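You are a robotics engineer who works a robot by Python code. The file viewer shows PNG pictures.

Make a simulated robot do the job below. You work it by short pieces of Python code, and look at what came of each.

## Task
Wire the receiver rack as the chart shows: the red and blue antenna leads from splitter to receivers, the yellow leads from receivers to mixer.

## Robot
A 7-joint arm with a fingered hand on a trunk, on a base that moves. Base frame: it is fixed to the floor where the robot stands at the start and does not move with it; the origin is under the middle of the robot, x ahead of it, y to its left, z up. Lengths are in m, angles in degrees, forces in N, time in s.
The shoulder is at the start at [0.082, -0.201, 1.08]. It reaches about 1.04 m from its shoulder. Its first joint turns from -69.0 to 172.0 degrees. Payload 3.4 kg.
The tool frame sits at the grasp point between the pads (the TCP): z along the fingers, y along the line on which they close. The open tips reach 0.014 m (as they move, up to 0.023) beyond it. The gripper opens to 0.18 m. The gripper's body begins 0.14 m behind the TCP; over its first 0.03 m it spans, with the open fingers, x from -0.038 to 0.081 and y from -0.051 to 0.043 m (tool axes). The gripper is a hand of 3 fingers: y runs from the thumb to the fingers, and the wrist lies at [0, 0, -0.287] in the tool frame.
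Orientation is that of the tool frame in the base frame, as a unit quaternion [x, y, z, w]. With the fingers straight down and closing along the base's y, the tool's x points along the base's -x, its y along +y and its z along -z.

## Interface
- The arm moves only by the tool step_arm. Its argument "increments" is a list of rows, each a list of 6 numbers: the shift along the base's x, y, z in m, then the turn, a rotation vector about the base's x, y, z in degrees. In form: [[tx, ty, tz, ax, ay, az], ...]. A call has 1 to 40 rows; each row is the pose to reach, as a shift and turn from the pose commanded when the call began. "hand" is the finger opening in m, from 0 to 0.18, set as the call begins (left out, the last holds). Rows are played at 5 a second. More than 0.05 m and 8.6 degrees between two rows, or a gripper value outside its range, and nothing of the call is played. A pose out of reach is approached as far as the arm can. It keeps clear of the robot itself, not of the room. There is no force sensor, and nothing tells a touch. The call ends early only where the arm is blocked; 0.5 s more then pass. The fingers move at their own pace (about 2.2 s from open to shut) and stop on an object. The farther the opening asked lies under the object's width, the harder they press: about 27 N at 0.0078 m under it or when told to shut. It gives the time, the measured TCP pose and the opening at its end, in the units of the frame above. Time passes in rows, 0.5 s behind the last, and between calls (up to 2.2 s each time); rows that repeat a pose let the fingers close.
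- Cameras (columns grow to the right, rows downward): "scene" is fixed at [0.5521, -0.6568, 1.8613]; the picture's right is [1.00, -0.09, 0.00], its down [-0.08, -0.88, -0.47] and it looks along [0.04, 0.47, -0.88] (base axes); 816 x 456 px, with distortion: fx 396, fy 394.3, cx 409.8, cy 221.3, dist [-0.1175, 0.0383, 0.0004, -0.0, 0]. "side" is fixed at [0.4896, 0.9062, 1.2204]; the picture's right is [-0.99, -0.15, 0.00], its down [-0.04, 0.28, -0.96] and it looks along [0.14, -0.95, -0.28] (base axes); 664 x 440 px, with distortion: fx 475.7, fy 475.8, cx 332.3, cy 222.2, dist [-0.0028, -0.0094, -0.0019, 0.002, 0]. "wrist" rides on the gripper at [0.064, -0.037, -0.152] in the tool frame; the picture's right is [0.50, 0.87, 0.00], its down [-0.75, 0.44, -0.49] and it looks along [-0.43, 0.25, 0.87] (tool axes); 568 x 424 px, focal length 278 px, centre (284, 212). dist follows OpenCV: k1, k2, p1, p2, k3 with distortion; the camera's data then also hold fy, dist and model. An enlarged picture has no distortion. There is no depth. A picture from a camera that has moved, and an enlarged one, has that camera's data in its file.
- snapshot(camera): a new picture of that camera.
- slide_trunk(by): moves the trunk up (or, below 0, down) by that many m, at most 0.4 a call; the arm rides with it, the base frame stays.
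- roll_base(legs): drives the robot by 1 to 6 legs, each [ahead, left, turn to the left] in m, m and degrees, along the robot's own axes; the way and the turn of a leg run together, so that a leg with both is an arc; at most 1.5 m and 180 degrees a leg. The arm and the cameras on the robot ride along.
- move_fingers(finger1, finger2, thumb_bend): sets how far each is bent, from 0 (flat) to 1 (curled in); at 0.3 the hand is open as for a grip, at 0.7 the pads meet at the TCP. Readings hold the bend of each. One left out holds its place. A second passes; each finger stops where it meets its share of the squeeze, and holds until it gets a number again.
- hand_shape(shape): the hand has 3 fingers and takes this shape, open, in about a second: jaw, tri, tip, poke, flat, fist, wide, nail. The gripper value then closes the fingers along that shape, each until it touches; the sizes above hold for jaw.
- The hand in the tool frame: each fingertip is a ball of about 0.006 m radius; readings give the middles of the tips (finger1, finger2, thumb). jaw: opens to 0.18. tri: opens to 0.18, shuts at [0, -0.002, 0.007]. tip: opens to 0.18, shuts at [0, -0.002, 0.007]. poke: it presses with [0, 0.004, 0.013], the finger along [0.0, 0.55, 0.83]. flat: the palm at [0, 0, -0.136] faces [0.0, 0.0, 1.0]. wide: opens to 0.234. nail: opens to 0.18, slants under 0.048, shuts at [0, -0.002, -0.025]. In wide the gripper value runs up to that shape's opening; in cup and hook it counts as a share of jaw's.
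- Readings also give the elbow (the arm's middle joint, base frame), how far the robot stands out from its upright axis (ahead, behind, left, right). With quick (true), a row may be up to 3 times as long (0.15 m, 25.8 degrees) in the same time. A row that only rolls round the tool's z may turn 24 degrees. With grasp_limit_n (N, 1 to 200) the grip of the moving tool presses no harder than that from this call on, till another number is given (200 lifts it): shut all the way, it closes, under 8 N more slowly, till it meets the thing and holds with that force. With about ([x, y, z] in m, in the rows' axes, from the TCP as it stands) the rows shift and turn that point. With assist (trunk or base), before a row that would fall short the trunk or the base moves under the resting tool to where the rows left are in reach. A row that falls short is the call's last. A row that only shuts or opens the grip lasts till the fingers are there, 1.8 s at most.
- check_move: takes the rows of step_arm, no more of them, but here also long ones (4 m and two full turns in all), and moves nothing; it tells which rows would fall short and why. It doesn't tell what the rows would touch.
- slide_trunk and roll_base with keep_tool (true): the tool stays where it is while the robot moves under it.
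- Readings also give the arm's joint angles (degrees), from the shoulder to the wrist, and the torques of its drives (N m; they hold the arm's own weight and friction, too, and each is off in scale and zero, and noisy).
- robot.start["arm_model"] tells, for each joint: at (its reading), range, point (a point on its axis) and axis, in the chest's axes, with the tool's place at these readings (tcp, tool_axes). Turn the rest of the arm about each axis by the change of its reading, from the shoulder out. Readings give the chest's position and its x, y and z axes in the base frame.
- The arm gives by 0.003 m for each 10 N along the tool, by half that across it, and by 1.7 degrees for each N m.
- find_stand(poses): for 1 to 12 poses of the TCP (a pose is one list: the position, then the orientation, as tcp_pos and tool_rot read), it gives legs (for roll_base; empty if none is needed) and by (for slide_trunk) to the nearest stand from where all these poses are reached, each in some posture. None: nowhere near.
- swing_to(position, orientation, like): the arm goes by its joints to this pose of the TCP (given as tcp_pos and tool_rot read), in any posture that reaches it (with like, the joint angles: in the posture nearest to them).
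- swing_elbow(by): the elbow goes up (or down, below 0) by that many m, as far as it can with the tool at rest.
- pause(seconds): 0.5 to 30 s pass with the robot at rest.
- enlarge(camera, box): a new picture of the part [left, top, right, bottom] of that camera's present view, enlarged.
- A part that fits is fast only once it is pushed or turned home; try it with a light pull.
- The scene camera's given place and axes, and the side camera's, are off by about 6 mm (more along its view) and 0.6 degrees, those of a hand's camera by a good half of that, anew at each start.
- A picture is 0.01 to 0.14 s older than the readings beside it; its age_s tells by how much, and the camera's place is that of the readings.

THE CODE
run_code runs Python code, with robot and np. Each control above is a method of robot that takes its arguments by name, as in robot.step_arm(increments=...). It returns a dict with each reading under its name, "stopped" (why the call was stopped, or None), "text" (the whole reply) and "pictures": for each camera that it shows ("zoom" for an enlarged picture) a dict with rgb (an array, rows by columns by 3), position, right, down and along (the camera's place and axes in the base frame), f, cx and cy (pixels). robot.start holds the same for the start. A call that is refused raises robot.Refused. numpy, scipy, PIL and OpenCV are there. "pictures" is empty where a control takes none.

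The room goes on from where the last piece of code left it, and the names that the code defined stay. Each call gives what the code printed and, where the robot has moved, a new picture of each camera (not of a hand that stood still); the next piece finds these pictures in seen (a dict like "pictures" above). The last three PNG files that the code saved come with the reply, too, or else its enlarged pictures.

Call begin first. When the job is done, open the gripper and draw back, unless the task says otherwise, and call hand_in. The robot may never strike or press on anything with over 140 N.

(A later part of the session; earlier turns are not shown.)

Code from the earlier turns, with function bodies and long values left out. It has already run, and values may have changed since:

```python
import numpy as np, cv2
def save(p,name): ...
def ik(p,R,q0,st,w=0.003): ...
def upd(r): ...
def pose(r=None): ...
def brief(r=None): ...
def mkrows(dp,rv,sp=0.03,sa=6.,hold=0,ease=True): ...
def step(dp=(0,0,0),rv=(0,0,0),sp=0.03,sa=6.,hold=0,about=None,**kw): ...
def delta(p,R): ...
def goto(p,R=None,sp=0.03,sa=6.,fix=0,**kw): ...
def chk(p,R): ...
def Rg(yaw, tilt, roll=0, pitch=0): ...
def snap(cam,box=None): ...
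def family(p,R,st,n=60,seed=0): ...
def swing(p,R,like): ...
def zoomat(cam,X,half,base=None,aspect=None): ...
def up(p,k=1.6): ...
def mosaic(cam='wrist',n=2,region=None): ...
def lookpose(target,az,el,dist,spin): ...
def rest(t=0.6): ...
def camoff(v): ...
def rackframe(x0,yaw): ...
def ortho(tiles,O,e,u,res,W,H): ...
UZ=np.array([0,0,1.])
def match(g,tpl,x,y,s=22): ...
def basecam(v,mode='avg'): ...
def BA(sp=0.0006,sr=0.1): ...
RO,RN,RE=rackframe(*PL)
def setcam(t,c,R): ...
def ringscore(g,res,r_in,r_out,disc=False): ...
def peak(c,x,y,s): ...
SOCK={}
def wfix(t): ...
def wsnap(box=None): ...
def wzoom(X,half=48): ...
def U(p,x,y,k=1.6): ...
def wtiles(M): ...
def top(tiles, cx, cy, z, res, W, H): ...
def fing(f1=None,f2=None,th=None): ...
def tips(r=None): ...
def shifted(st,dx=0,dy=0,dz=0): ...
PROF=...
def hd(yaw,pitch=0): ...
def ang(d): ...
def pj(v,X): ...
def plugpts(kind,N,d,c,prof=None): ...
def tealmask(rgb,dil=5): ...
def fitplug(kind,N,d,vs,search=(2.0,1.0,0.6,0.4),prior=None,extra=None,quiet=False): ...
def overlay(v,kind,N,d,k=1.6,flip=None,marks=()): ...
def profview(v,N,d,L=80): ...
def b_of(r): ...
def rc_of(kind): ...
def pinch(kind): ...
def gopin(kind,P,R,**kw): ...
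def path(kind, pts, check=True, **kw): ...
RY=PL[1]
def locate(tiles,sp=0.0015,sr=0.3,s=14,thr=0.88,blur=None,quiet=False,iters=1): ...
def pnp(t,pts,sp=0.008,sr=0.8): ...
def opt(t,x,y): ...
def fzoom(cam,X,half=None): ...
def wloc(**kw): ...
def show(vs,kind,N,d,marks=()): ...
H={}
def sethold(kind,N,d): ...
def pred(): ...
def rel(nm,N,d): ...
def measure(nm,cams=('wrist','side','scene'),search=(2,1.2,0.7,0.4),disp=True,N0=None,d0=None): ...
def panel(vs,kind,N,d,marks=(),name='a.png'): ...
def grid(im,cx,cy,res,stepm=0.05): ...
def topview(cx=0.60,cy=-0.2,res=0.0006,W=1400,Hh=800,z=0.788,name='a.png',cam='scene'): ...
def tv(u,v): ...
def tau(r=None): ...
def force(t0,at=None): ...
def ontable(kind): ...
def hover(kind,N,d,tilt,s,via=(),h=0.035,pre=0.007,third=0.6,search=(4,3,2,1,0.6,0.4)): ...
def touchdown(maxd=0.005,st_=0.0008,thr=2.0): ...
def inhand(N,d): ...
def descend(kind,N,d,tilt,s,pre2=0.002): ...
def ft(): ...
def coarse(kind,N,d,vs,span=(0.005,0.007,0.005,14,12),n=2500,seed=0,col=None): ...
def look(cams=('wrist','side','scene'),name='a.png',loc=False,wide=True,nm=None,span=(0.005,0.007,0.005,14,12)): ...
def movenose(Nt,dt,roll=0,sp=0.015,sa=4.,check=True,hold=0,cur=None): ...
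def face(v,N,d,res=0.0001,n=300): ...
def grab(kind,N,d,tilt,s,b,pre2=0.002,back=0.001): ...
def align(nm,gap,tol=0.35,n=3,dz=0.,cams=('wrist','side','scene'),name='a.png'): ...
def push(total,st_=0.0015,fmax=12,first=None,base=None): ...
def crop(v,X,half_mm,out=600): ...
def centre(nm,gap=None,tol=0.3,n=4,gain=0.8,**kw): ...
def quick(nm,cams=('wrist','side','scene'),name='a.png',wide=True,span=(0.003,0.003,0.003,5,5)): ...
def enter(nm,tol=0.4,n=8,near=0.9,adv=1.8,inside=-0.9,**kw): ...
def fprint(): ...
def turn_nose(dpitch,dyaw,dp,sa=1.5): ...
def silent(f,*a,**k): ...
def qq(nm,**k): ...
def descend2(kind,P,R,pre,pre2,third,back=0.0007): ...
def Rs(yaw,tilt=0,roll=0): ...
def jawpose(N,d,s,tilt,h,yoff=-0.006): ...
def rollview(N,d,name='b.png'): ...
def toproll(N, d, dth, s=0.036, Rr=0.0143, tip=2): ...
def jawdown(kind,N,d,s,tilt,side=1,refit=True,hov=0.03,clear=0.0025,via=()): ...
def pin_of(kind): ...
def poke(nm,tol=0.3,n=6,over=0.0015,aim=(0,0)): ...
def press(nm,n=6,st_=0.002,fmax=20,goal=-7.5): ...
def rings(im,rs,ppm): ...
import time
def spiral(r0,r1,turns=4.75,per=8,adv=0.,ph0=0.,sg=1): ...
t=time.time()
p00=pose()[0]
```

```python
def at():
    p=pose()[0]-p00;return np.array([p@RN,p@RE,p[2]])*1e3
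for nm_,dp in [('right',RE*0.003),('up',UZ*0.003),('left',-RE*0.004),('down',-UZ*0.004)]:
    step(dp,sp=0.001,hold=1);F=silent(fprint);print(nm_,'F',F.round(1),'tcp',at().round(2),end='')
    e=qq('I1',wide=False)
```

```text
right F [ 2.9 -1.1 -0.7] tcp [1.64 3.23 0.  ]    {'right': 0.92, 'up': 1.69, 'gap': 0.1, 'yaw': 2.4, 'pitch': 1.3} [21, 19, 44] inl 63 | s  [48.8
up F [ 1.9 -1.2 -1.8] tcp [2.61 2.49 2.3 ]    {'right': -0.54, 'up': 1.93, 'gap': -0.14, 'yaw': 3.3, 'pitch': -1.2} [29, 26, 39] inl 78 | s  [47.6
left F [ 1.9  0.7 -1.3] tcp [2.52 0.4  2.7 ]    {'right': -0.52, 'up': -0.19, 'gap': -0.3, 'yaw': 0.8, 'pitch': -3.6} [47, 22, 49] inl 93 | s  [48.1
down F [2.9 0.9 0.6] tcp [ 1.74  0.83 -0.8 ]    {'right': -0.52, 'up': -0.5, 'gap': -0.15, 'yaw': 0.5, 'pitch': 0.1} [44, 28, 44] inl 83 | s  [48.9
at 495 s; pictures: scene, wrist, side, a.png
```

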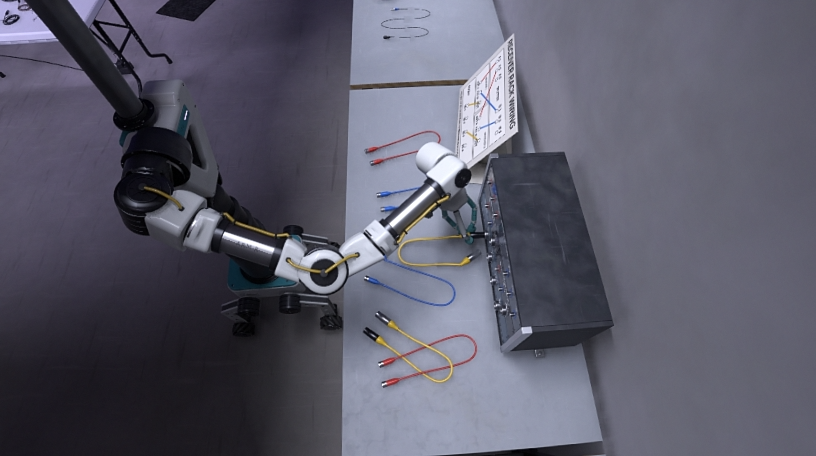

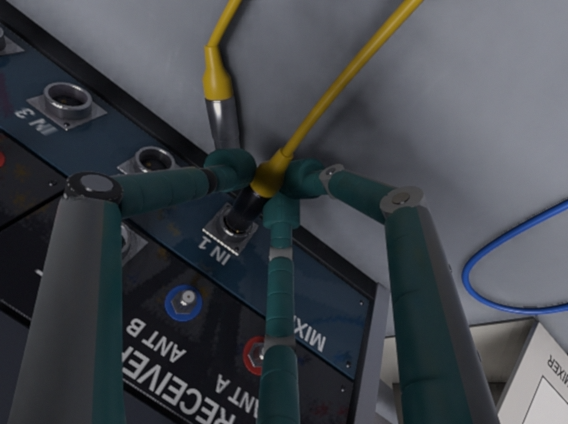

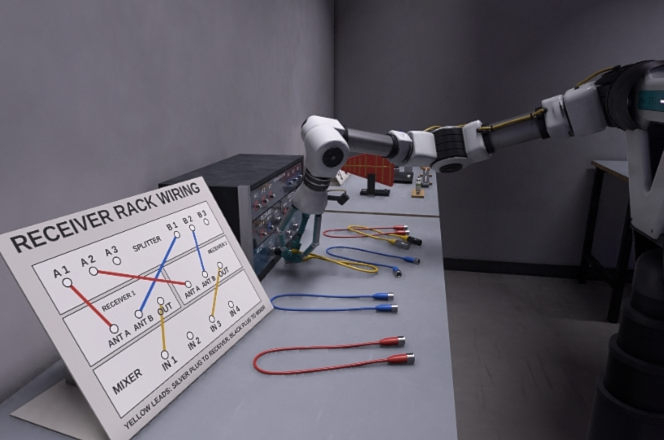

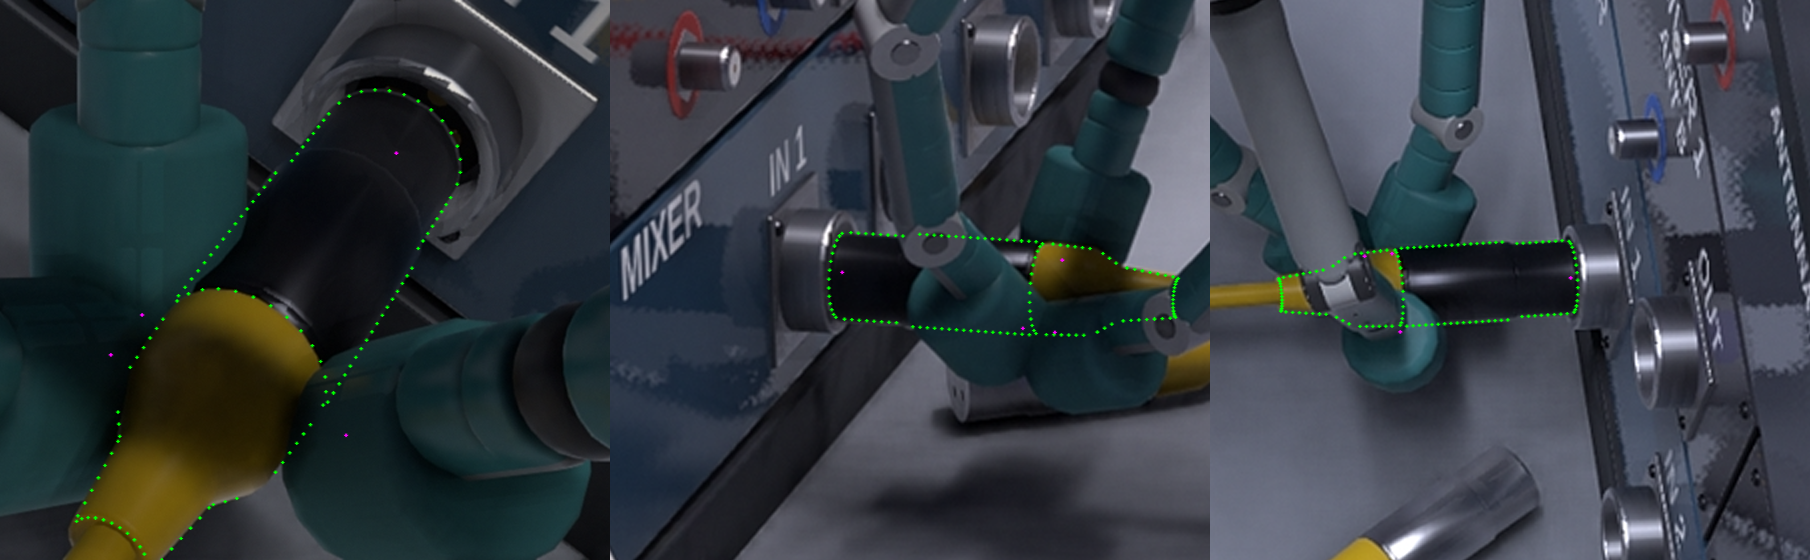

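```python
step(-RN*0.004,sp=0.002,hold=1);sethold(H['kind'],SOCK['I1']-RN*0.002,hd(RY));e=qq('I1')
step(RE*(-e['right']*1e-3)+UZ*(-e['up']*1e-3),hold=1);e=qq('I1')
```

```text
{'right': -1.15, 'up': -1.8, 'gap': 2.53, 'yaw': 1.3, 'pitch': 0.3} [49, 27, 46] inl 100 | s  [48.3
    {'right': 0.11, 'up': 0.68, 'gap': 2.27, 'yaw': 1.3, 'pitch': 0.3} [42, 29, 48] inl 89 | s  [48.2
at 498 s; pictures: scene, wrist, side, a.png
```

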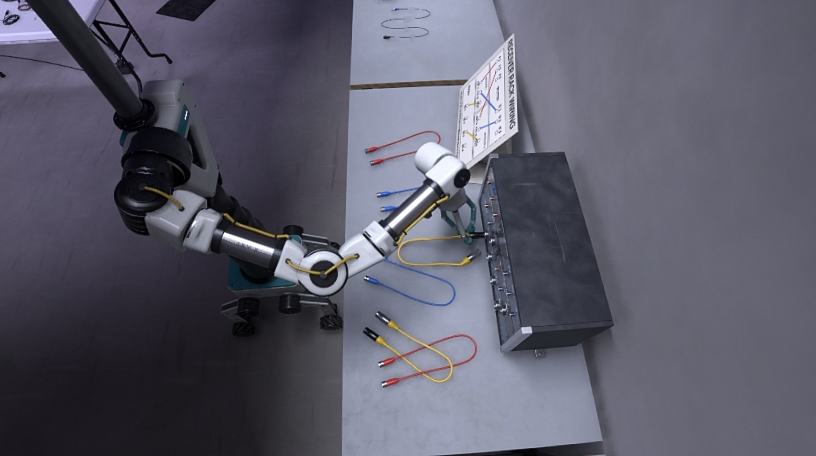

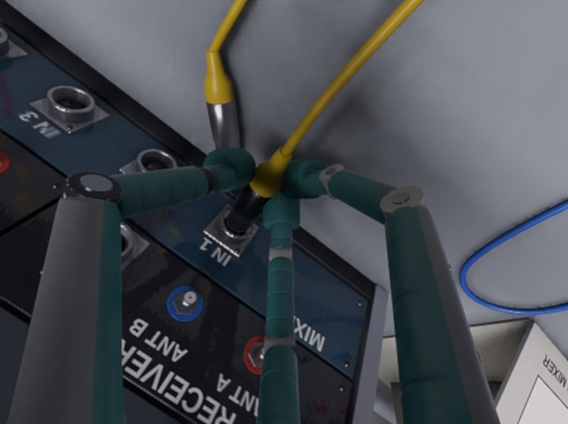

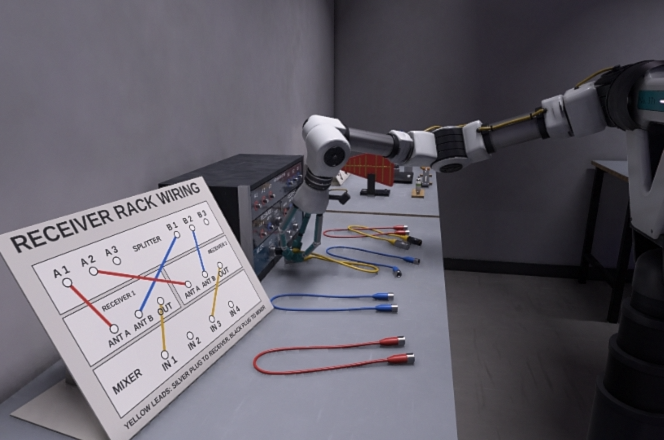

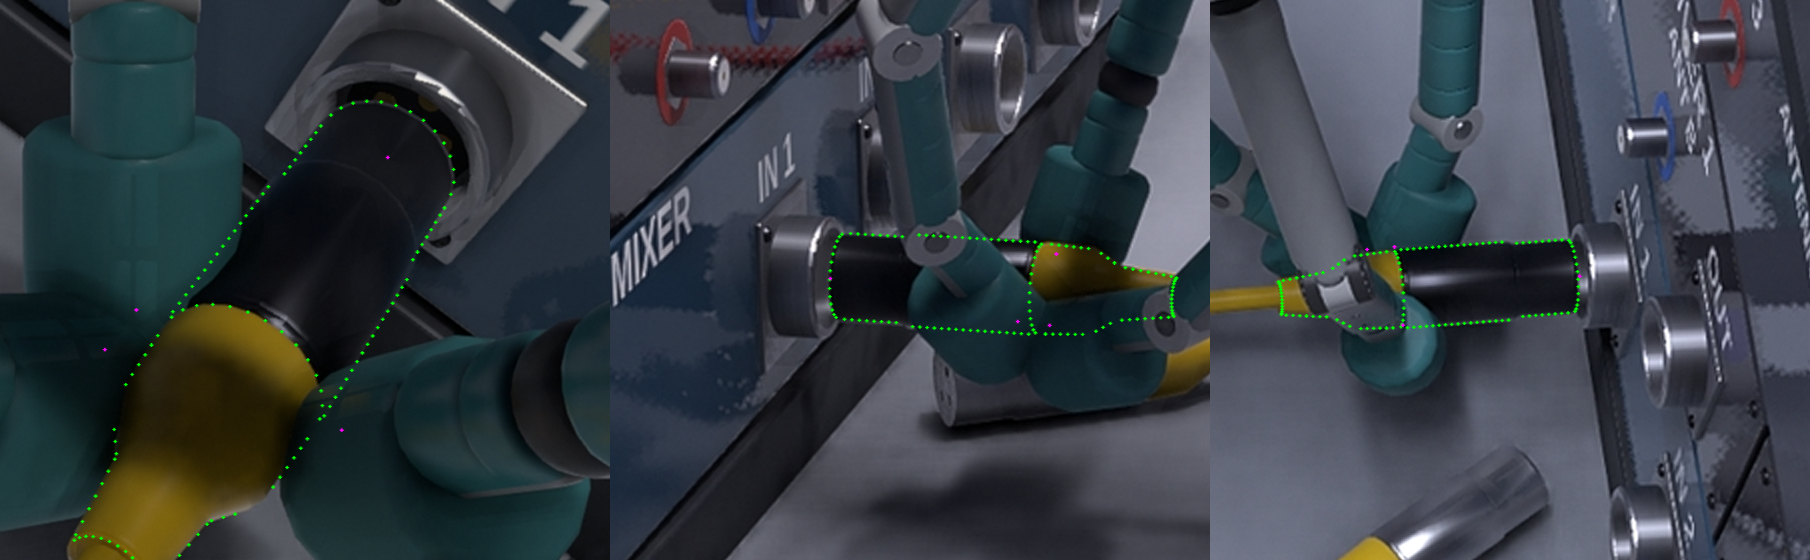

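```python
def fast(nm,N0=None,d0=None,cams=('side','scene'),wide=False):
    kind=H['kind'];N,d=H['last'];N=N if N0 is None else N0;d=d if d0 is None else d0
    ctr=SOCK[nm]-RN*PROF[kind]['L']*0.00035;vs=[fzoom(c,ctr) for c in cams]
    if wide: N,d=coarse(kind,N,d,vs,(0.003,0.002,0.002,3,3),n=500)
    N,d=silent(fitplug,kind,N,d,vs,search=(1.5,1,0.6,0.4));H['vs']=vs;H['last']=(N,d);sethold(kind,N,d)
    e=rel(nm,N,d);e['inl']=int(H['log'].split('inl')[-1]);return e
def tap(lat,stroke=0.0055):
    rows=[-RN*stroke*0.6,-RN*stroke+lat,-RN*stroke+lat,-RN*stroke*0.7+lat,-RN*stroke*0.35+lat,lat,lat]
    return upd(robot.step_arm(increments=[[float(x) for x in r]+[0,0,0] for r in rows]))
LOG=[]
t=time.time()
step(RN*0.001,hold=0);H['t0']=tau();step(RN*0.0033,sp=0.002,hold=1)
cur=np.zeros(2);bias=None
aims=[(0,0.1),(-0.2,0.55),(0.2,0.9),(-0.3,1.0),(-0.7,0.6),(0.1,-0.7),(0.55,-0.6),(-0.4,-0.75),(0.9,0.5),(-0.1,0.1)]
e=fast('I1',SOCK['I1']);print(e)
for a in aims:
    dl=np.array(a)-[e['right'],e['up']];tap((RE*dl[0]+UZ*dl[1])*1e-3*0.9);F=silent(fprint)
    e=fast('I1',SOCK['I1']+(RE*a[0]+UZ*a[1])*1e-3,wide=True);LOG.append((e,F));print(a,F.round(1),{k:float(v) for k,v in e.items()},round(time.time()-t))
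    if e['gap']<-0.8: print('IN');break
panel(H['vs'],'X',*H['last'])
```

```text
{'right': np.float64(0.57), 'up': np.float64(0.16), 'gap': np.float64(0.05), 'yaw': np.float64(0.8), 'pitch': np.float64(0.1), 'inl': 59}
(0, 0.1) [4.4 1.2 0.4] {'right': -0.85, 'up': 0.62, 'gap': -0.52, 'yaw': 1.9, 'pitch': 1.0, 'inl': 47.0} 22
(-0.2, 0.55) [3.6 0.5 0.9] {'right': 0.07, 'up': 0.61, 'gap': -0.03, 'yaw': 1.5, 'pitch': 0.6, 'inl': 64.0} 33
(0.2, 0.9) [4.1 0.7 0.7] {'right': 0.51, 'up': 1.04, 'gap': -0.07, 'yaw': 1.1, 'pitch': 0.3, 'inl': 63.0} 44
(-0.3, 1.0) [4.  0.7 0.6] {'right': -0.47, 'up': 1.17, 'gap': -0.35, 'yaw': 0.3, 'pitch': 0.4, 'inl': 52.0} 54
(-0.7, 0.6) [3.5 0.7 0.2] {'right': -0.97, 'up': 0.97, 'gap': -0.25, 'yaw': 1.3, 'pitch': 0.7, 'inl': 46.0} 67
(0.1, -0.7) [3.5 0.3 1.4] {'right': -0.15, 'up': -0.71, 'gap': -0.18, 'yaw': 1.9, 'pitch': 1.2, 'inl': 57.0} 77
(0.55, -0.6) [3.6 0.6 0.9] {'right': 0.76, 'up': -0.77, 'gap': -0.12, 'yaw': 1.2, 'pitch': 0.8, 'inl': 71.0} 89
(-0.4, -0.75) [3.  0.5 0.5] {'right': 0.34, 'up': -0.51, 'gap': -0.17, 'yaw': 1.1, 'pitch': 0.7, 'inl': 61.0} 100
(0.9, 0.5) [3.7 0.3 1.5] {'right': 0.39, 'up': 0.81, 'gap': -0.14, 'yaw': 1.6, 'pitch': 1.1, 'inl': 57.0} 109
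(-0.1, 0.1) [3.5 0.4 1. ] {'right': -0.17, 'up': -0.33, 'gap': -0.18, 'yaw': 1.9, 'pitch': 0.9, 'inl': 64.0} 120
at 520 s; pictures: scene, wrist, side, a.png
```

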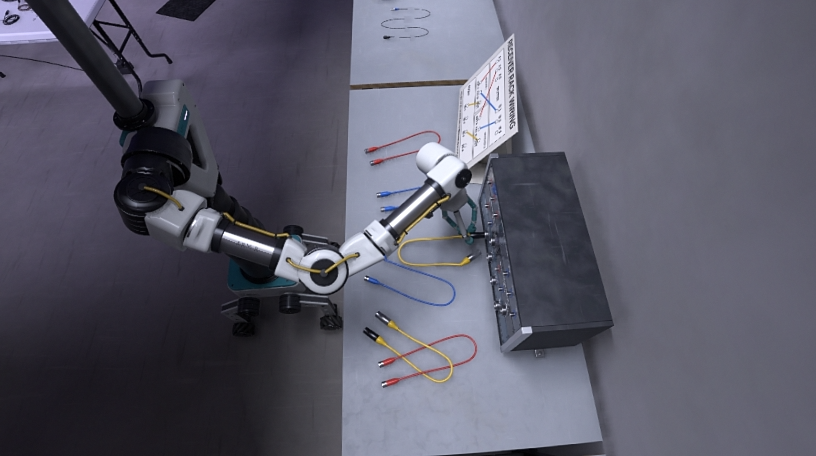

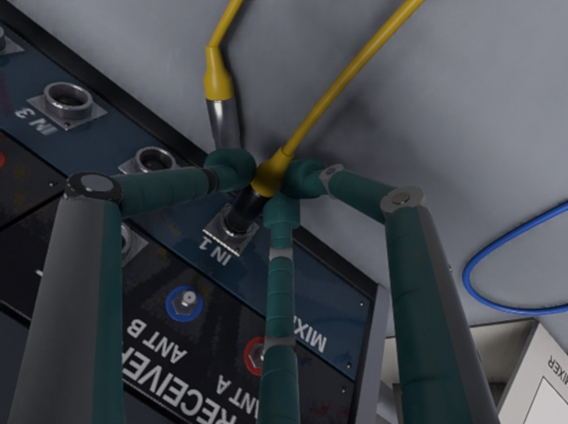

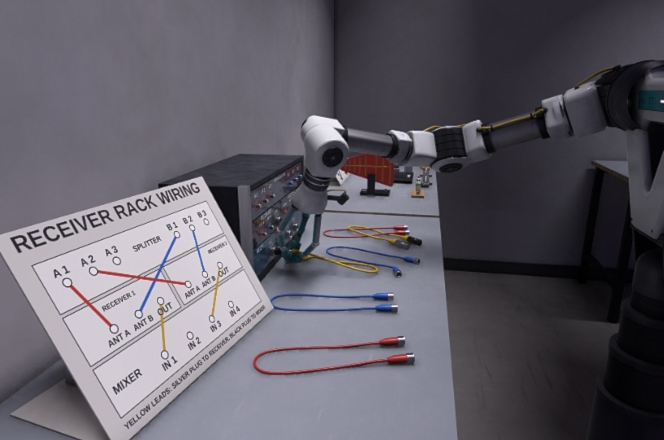

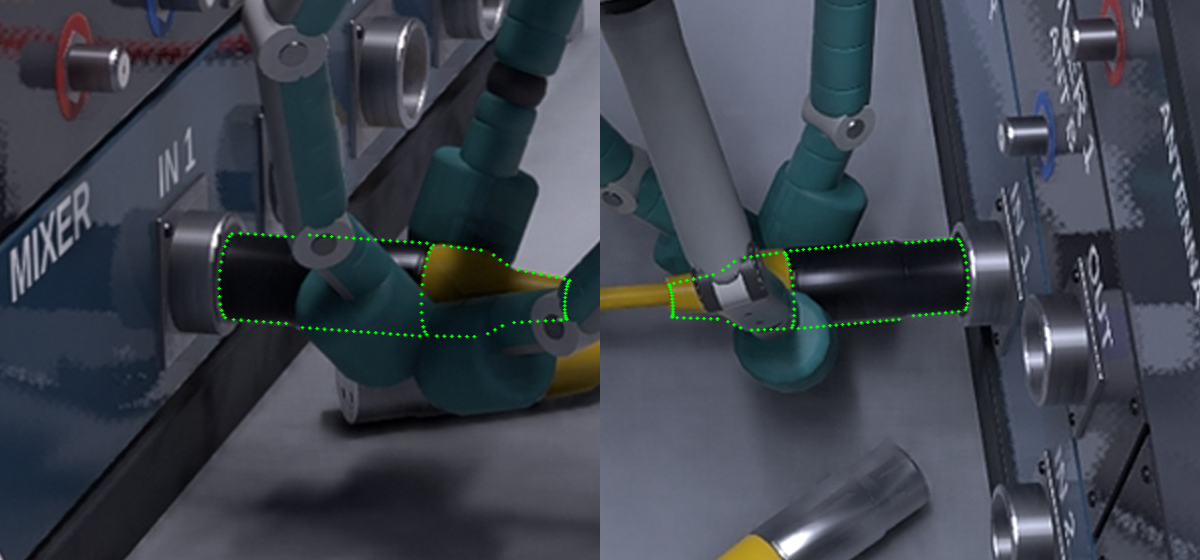

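```python
step(-RN*0.009,sp=0.003,hold=1);sethold('X',SOCK['I1']-RN*0.007,hd(RY));e=qq('I1')
movenose(SOCK['I1']-RN*0.006+RE*0.007,hd(RY-15),sp=0.003,sa=3,hold=2,cur=H['last']);e=qq('I1')
def probe(nm,a,g0,back=0.005,over=0.002):
    e=rel(nm,*H['last']);lat=(RE*(a[0]-e['right'])+UZ*(a[1]-e['up']))*1e-3
    step(lat,sp=0.003,hold=0);st=(e['gap']-g0)*1e-3+over
    step(RN*st*0.3,sp=0.002);H['t0']=tau();step(RN*st*0.7,sp=0.002,hold=1);F=silent(fprint)
    N,d=H['last'];sethold(H['kind'],SOCK[nm]+(RE*a[0]+UZ*a[1]-RN*g0)*1e-3,d);print(a,F.round(1),end='');e=qq(nm)
    return e
e=probe('I1',(7.5,0),1.0)
```

```text
{'right': 0.36, 'up': 0.2, 'gap': 7.28, 'yaw': 0.7, 'pitch': 1.2} [42, 34, 47] inl 94 | s  [48.9
    {'right': 6.69, 'up': -0.29, 'gap': 6.1, 'yaw': -14.5, 'pitch': 0.1} [42, 18, 58] inl 83 | s  [48.3
(7.5, 0) [ 3.5 -0.   1. ]    {'right': 7.39, 'up': -0.29, 'gap': 0.76, 'yaw': -14.9, 'pitch': -0.2} [36, 22, 53] inl 84 | s  [48.7
at 528 s; pictures: scene, wrist, side, a.png
```

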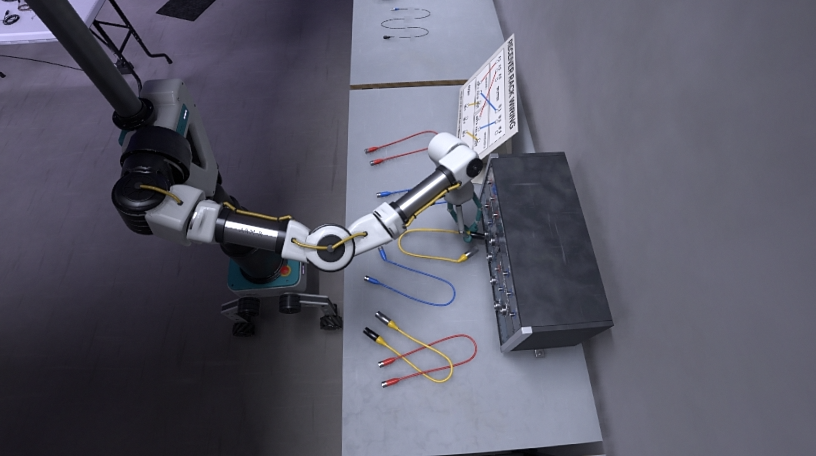

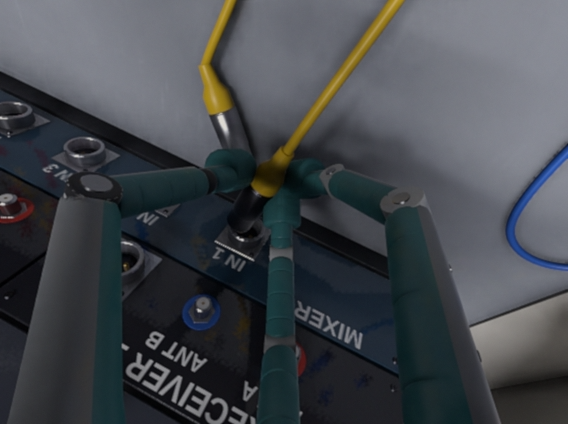

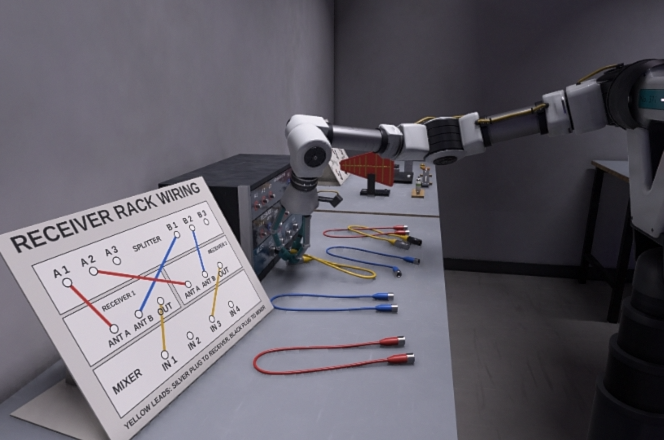

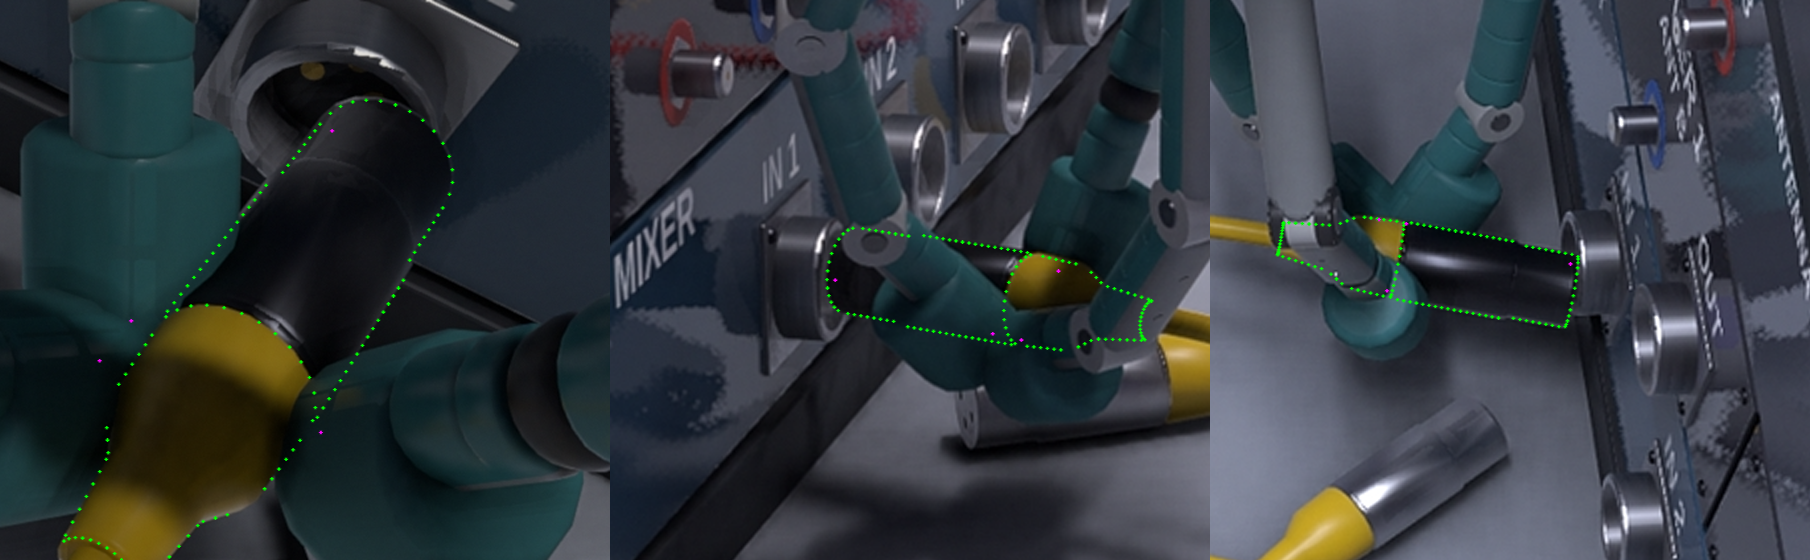

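```python
for a,g0 in [((4,0),0.3),((2.2,0),0),((1.2,0),-0.3),((0.4,0),-0.5)]:
    step(-RN*0.006,sp=0.003,hold=0);N,d=H['last'];H['last']=(N-RN*0.004,d)
    e=probe('I1',a,g0)
```

```text
(4, 0) [3.5 0.4 0.4]    {'right': 4.58, 'up': 0.21, 'gap': 0.67, 'yaw': -15.2, 'pitch': 0.1} [28, 21, 39] inl 74 | s  [48.3
(2.2, 0) [3.5 0.2 0.4]    {'right': 1.77, 'up': 0.58, 'gap': -0.09, 'yaw': -15.0, 'pitch': 1.6} [35, 18, 37] inl 68 | s  [48.5
(1.2, 0) [4.8 0.1 1.2]    {'right': 0.93, 'up': 0.08, 'gap': -0.34, 'yaw': -15.1, 'pitch': 1.6} [31, 13, 41] inl 67 | s  [49.8
(0.4, 0) [5.4 0.2 1.9]    {'right': 1.09, 'up': 0.17, 'gap': -0.08, 'yaw': -15.5, 'pitch': 0.4} [36, 13, 45] inl 72 | s  [49.7
at 547 s; pictures: scene, wrist, side, a.png
```

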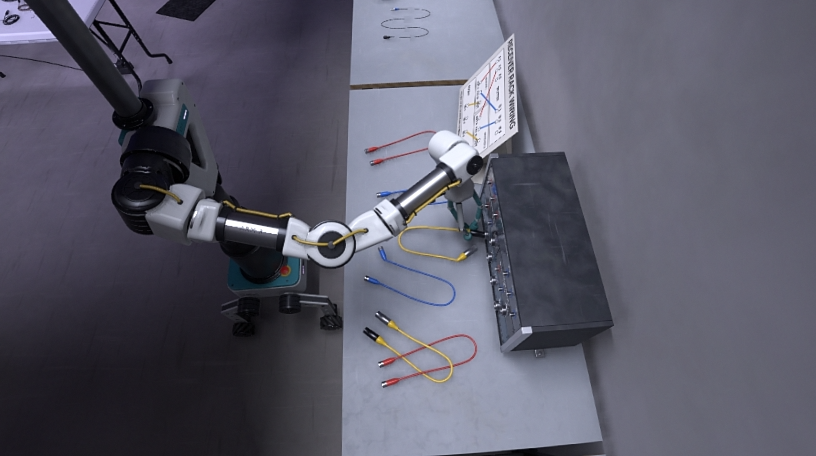

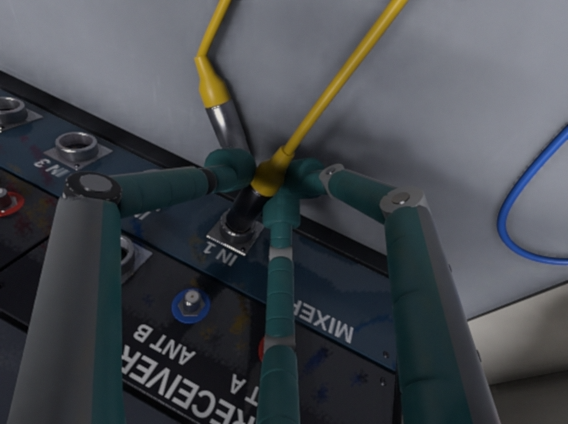

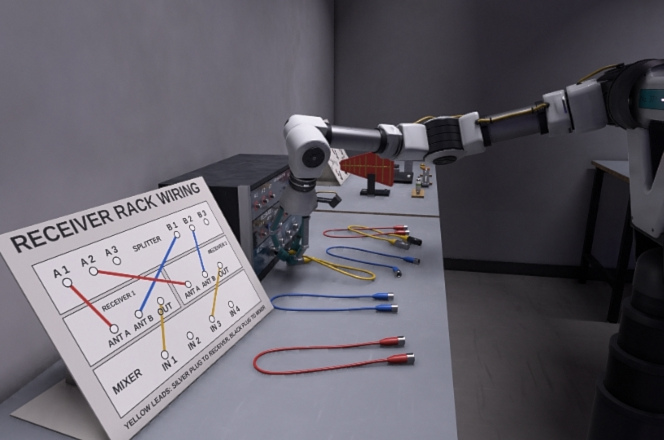

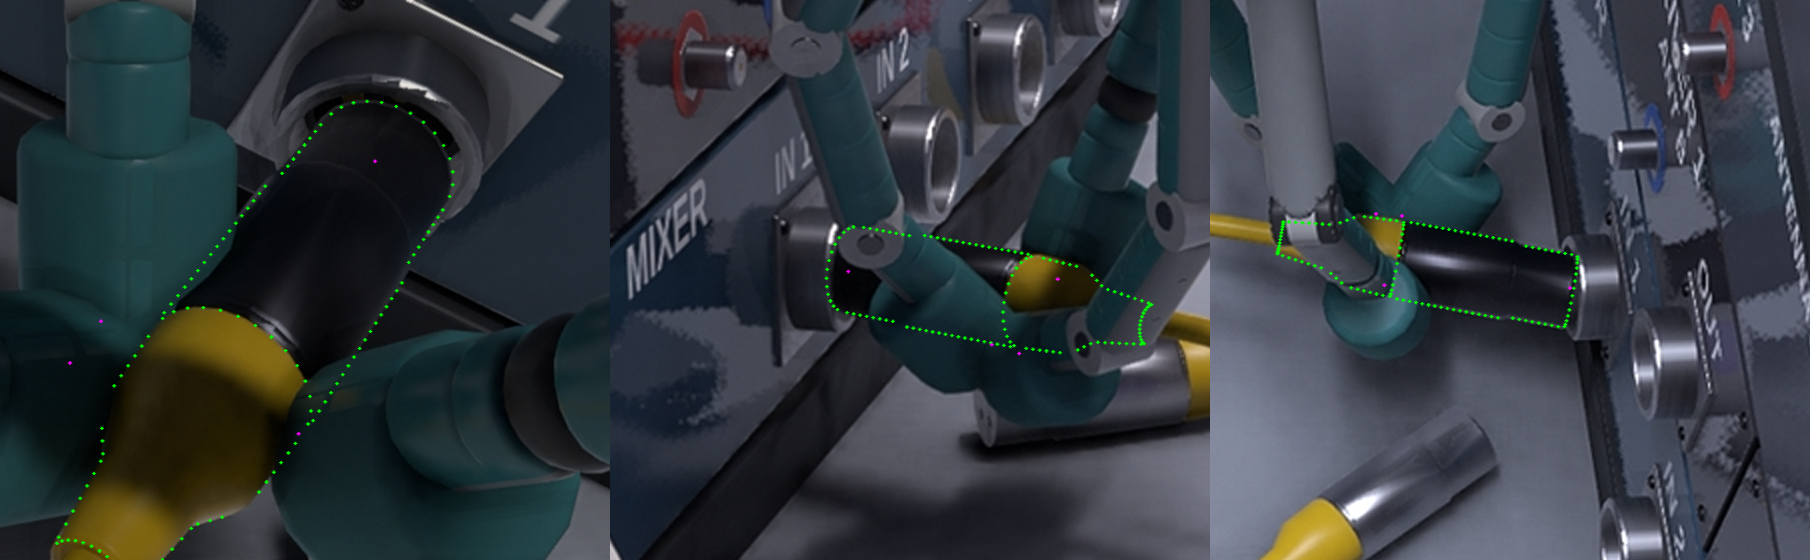

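```python
def mv(n=0,r=0,u=0,dy=0,dp=0,hold=1,meas=True,nm='I1',lab=''):
    N,d=H['last'];step((RN*n+RE*r+UZ*u)*1e-3,RE*dp+UZ*dy,sp=0.0015,sa=2,hold=hold,about=N-pose()[0]);F=silent(fprint)
    print(lab,(n,r,u,dy,dp),F.round(1),end='' if meas else '\n')
    if meas:
        y,p=ang(d);sethold(H['kind'],N+(RN*n+RE*r+UZ*u)*0.3e-3,hd(y+dy,p+dp));return qq(nm)
e=mv(n=-3)
e=mv(r=-2.5)
e=mv(n=2,dy=4)
```

```text
(-3, 0, 0, 0, 0) [-0.4 -0.3  0.5]    {'right': 1.47, 'up': 0.31, 'gap': 0.23, 'yaw': -14.6, 'pitch': 1.7} [32, 19, 44] inl 69 | s  [50.0
 (0, -2.5, 0, 0, 0) [0.8 0.4 1.3]    {'right': 0.09, 'up': -0.03, 'gap': 1.16, 'yaw': -15.9, 'pitch': 1.3} [37, 18, 51] inl 82 | s  [48.6
 (2, 0, 0, 4, 0) [1.3 0.7 1. ]    {'right': 0.47, 'up': 0.32, 'gap': -0.55, 'yaw': -12.8, 'pitch': 1.5} [35, 14, 43] inl 71 | s  [49.9
at 551 s; pictures: scene, wrist, side, a.png
```

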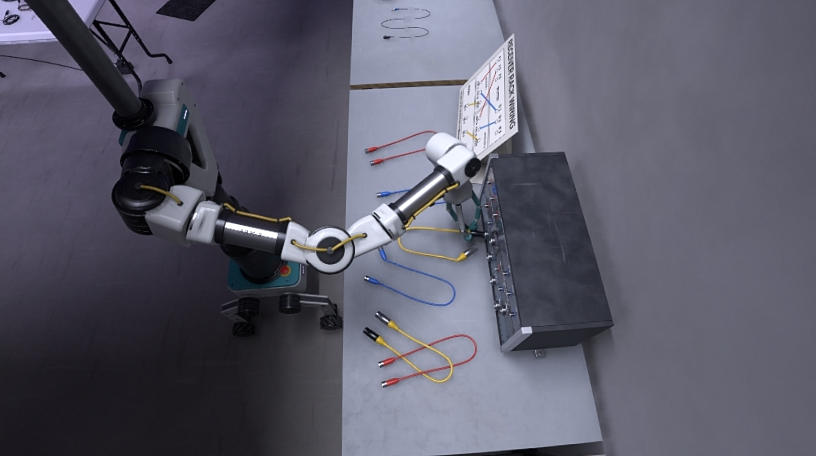

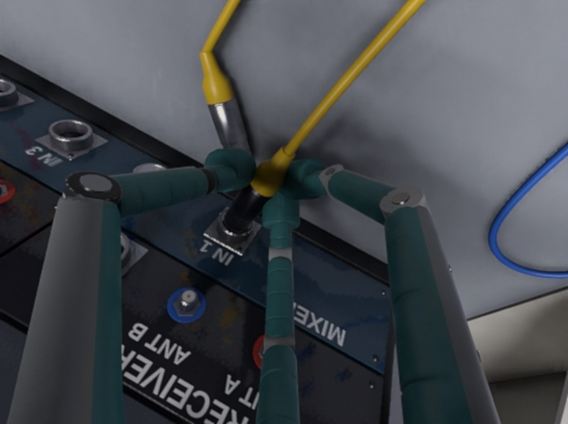

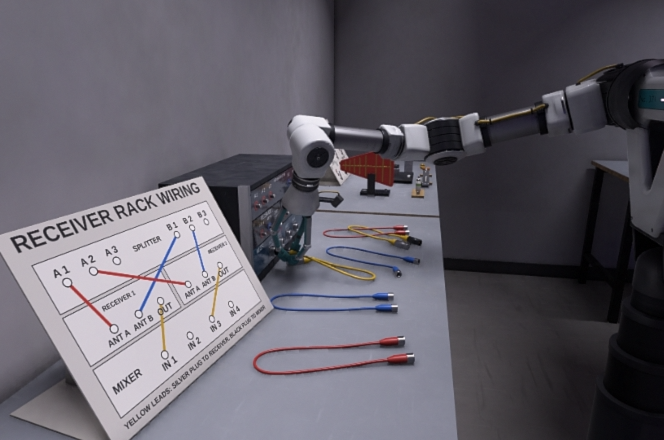

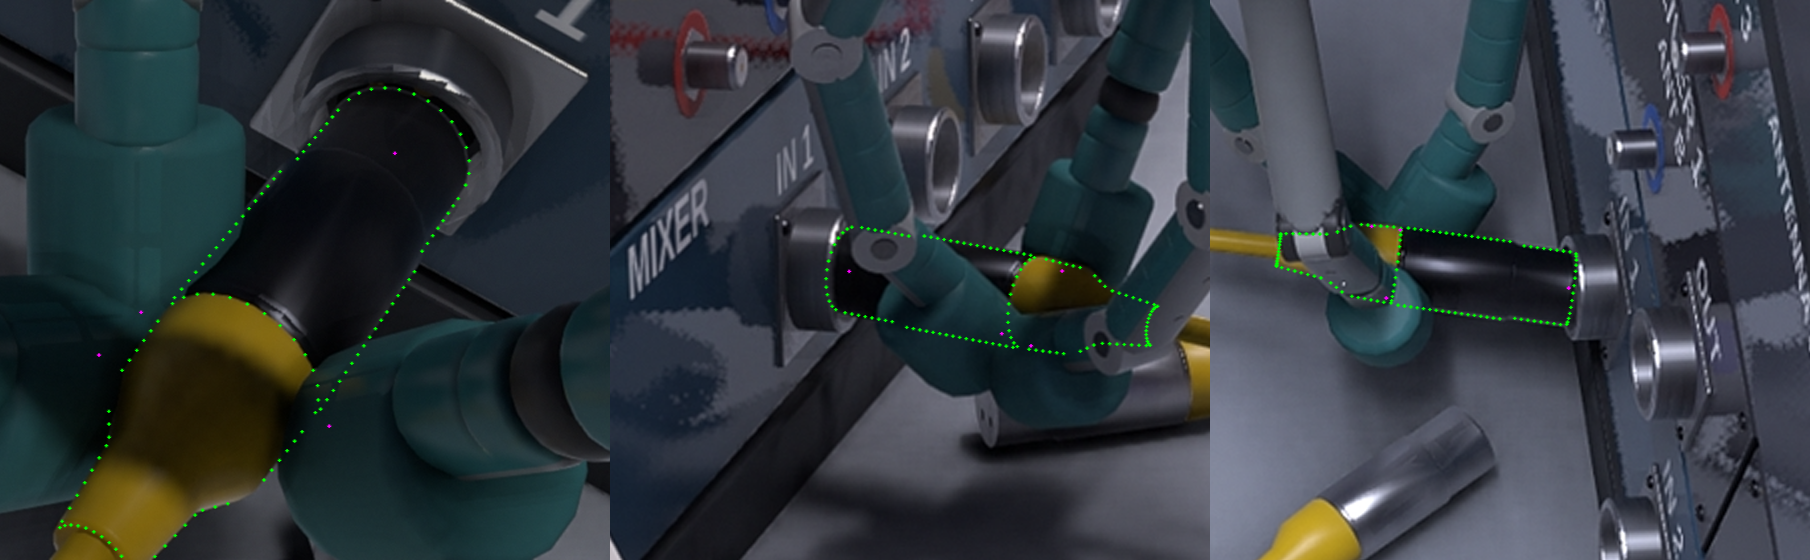

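```python
e=mv(n=0.7,r=-0.7,dy=4)
e=mv(n=0.7,dy=4)
e=mv(n=1.0,dy=3)
```

```text
(0.7, -0.7, 0, 4, 0) [0.8 1.1 1.4]    {'right': 0.38, 'up': 0.21, 'gap': -1.46, 'yaw': -9.7, 'pitch': 2.4} [40, 14, 44] inl 70 | s  [49.5
 (0.7, 0, 0, 4, 0) [3.5 1.3 1.3]    {'right': 0.26, 'up': 0.48, 'gap': -1.18, 'yaw': -7.1, 'pitch': 1.4} [43, 17, 47] inl 76 | s  [50.4
 (1.0, 0, 0, 3, 0) [3.2 1.4 1.2]    {'right': -0.27, 'up': 0.55, 'gap': -1.26, 'yaw': -2.4, 'pitch': 0.2} [48, 17, 43] inl 74 | s  [47.7
at 555 s; pictures: scene, wrist, side, a.png
```

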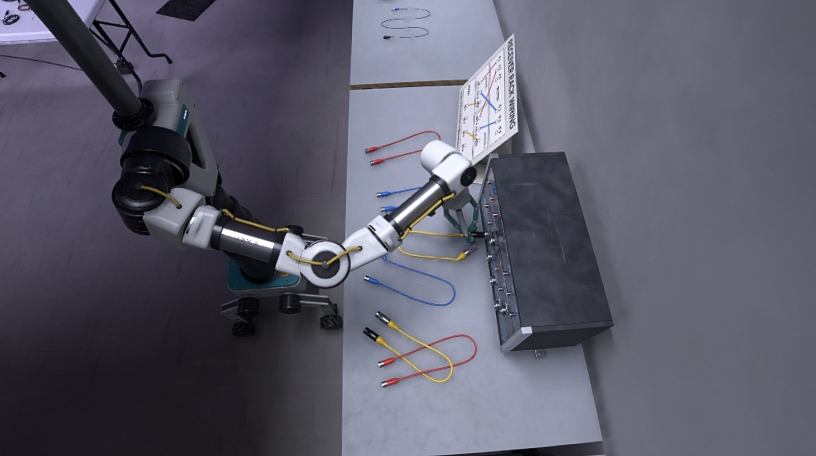

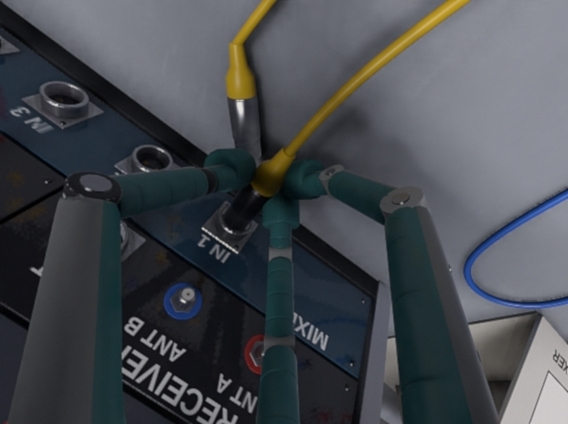

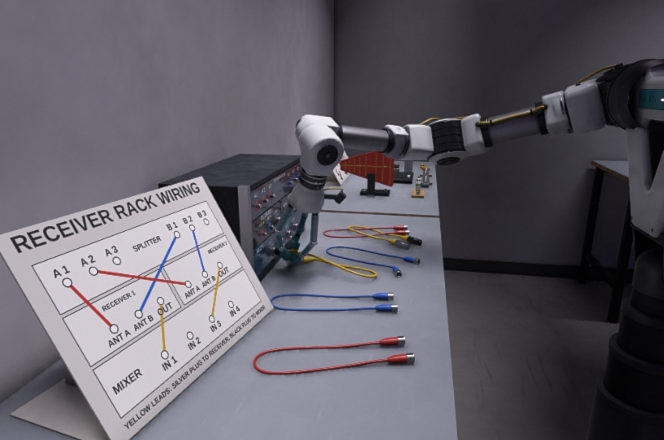

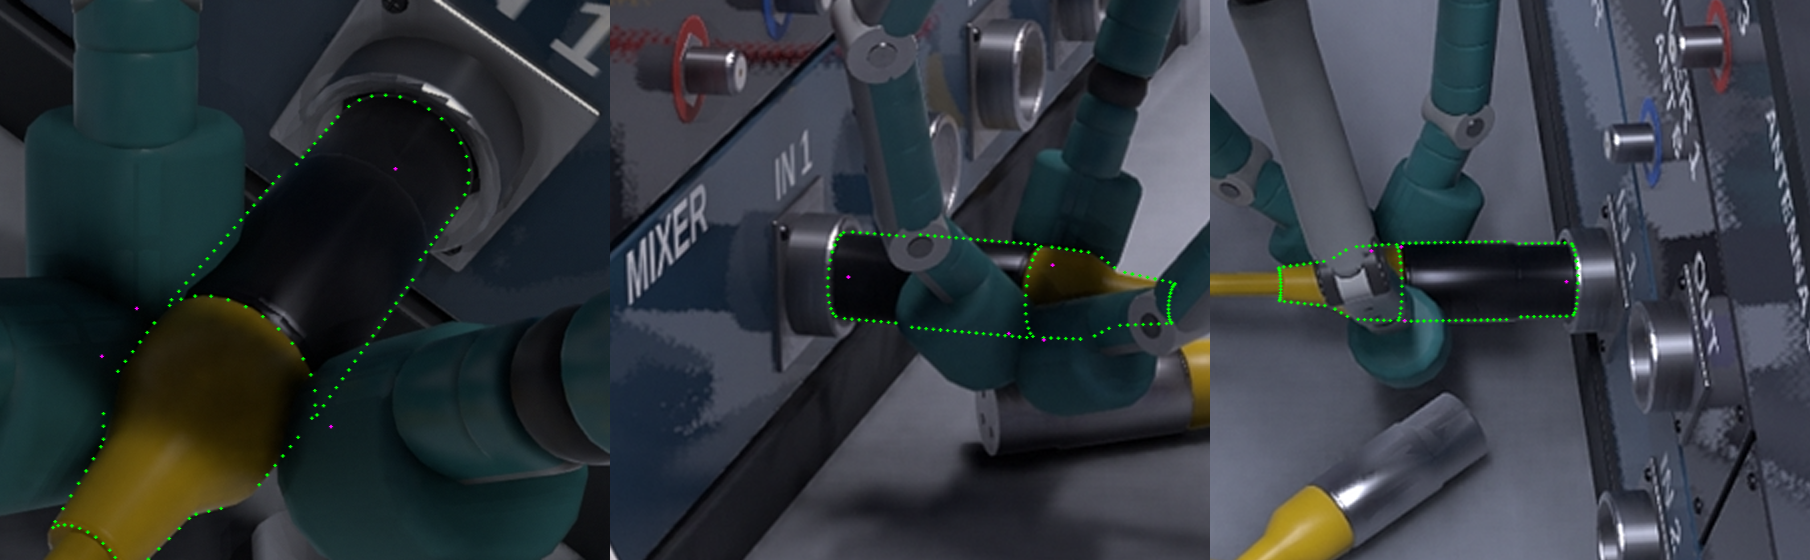

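```python
e=mv(n=1.5,r=1.0,dy=1.5)
for i in range(4):
    e=mv(n=2)
    if silent(fprint)[0]>14: break
```

```text
(1.5, 1.0, 0, 1.5, 0) [2.2 1.1 1. ]    {'right': 0.03, 'up': 0.24, 'gap': -3.53, 'yaw': -0.6, 'pitch': 0.4} [39, 27, 38] inl 88 | s  [48.7
 (2, 0, 0, 0, 0) [2.6 1.  0.8]    {'right': 0.04, 'up': 0.52, 'gap': -5.99, 'yaw': -0.3, 'pitch': 1.9} [37, 20, 34] inl 74 | s  [49.0
 (2, 0, 0, 0, 0) [2.6 0.6 1.1]    {'right': 0.06, 'up': 0.45, 'gap': -8.0, 'yaw': -0.2, 'pitch': 1.1} [39, 16, 33] inl 77 | s  [49.1
 (2, 0, 0, 0, 0) [4.5 1.1 1.1]    {'right': 0.05, 'up': 0.47, 'gap': -8.82, 'yaw': -0.1, 'pitch': 0.6} [32, 17, 31] inl 67 | s  [48.5
 (2, 0, 0, 0, 0) [9.5 2.1 2.3]    {'right': -0.01, 'up': 0.34, 'gap': -8.49, 'yaw': -0.0, 'pitch': 0.4} [34, 15, 30] inl 64 | s  [47.9
at 563 s; pictures: scene, wrist, side, a.png
```

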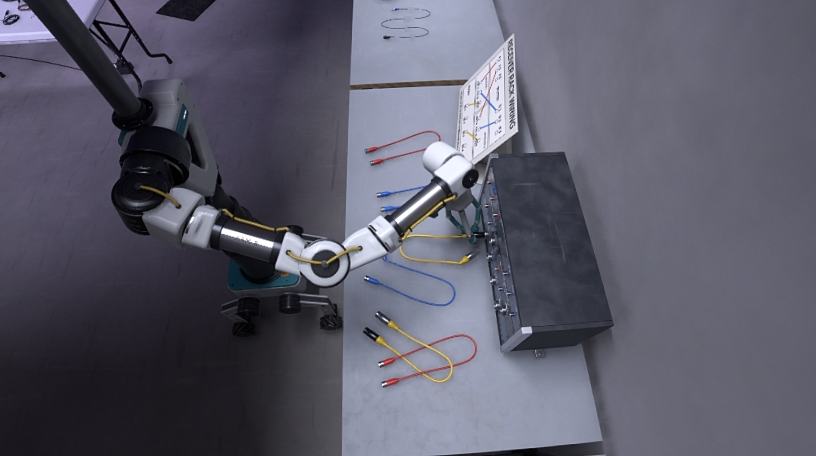

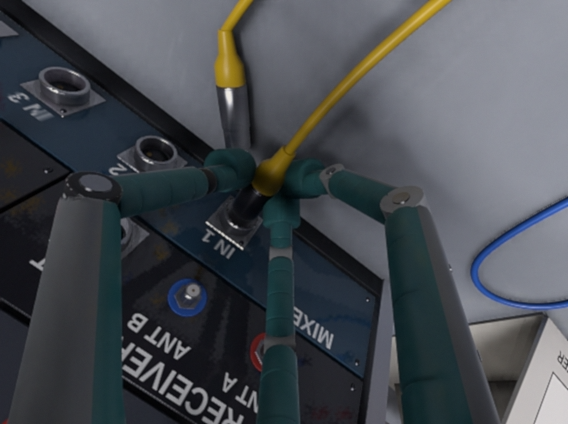

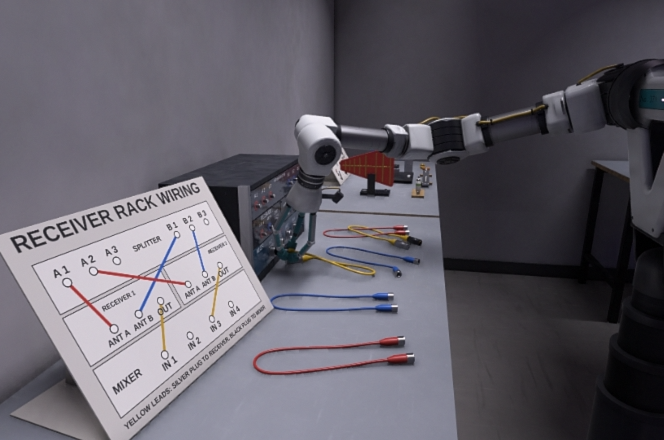

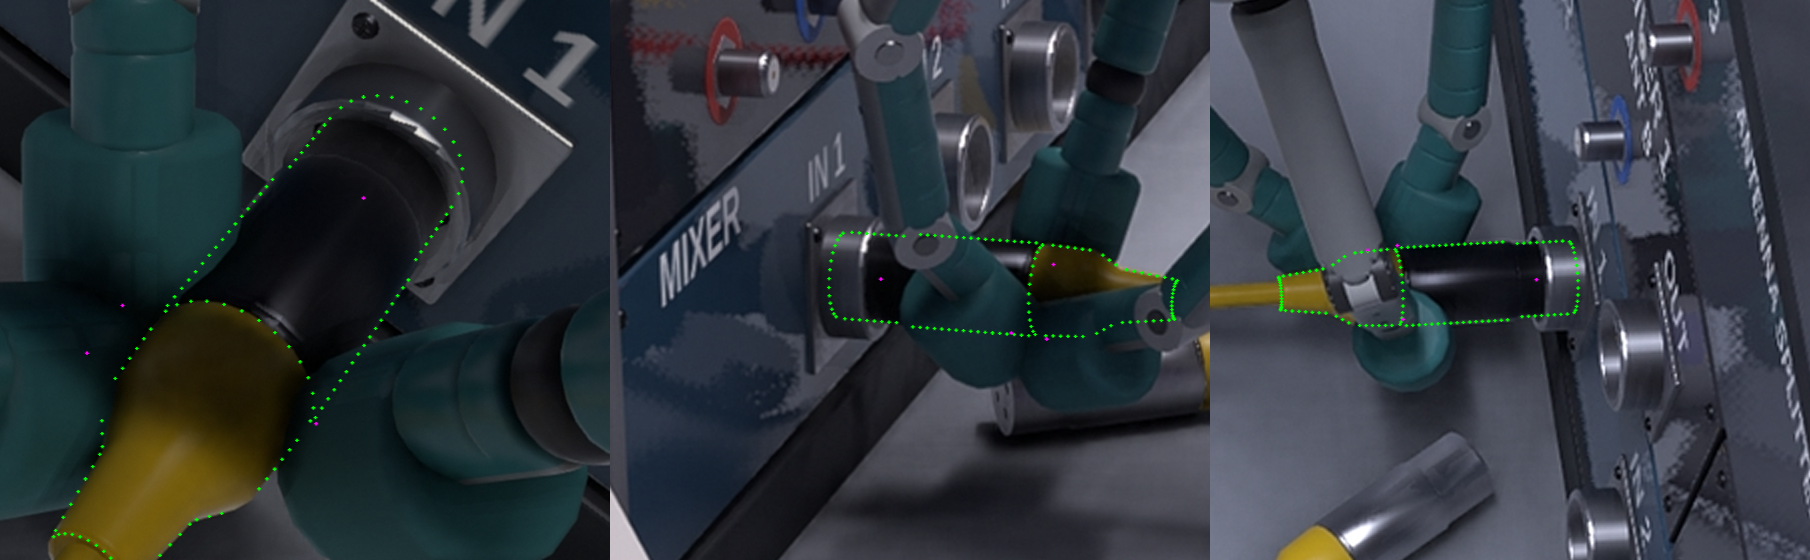

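```python
e=mv(n=2,meas=False);e=mv(n=2)
e=mv(n=-7,meas=False)
for i in range(3):
    e=mv(n=-1.3,meas=(i!=1))
```

```text
(2, 0, 0, 0, 0) [13.2  2.2  3.3]
 (2, 0, 0, 0, 0) [18.5  3.2  4. ]    {'right': -0.01, 'up': 0.06, 'gap': -8.36, 'yaw': -0.1, 'pitch': -0.1} [34, 17, 31] inl 69 | s  [45.9
 (-7, 0, 0, 0, 0) [3.2 1.1 1.9]
 (-1.3, 0, 0, 0, 0) [-1.3  0.4  1.4]    {'right': 0.03, 'up': 0.43, 'gap': -8.37, 'yaw': -0.1, 'pitch': 0.5} [33, 20, 35] inl 68 | s  [47.8
 (-1.3, 0, 0, 0, 0) [-4.9 -0.   1.9]
 (-1.3, 0, 0, 0, 0) [-7.9 -0.5  0.9]    {'right': 0.01, 'up': 0.52, 'gap': -8.41, 'yaw': -0.1, 'pitch': 0.7} [34, 20, 35] inl 69 | s  [46.9
at 569 s; pictures: scene, wrist, side, a.png
```

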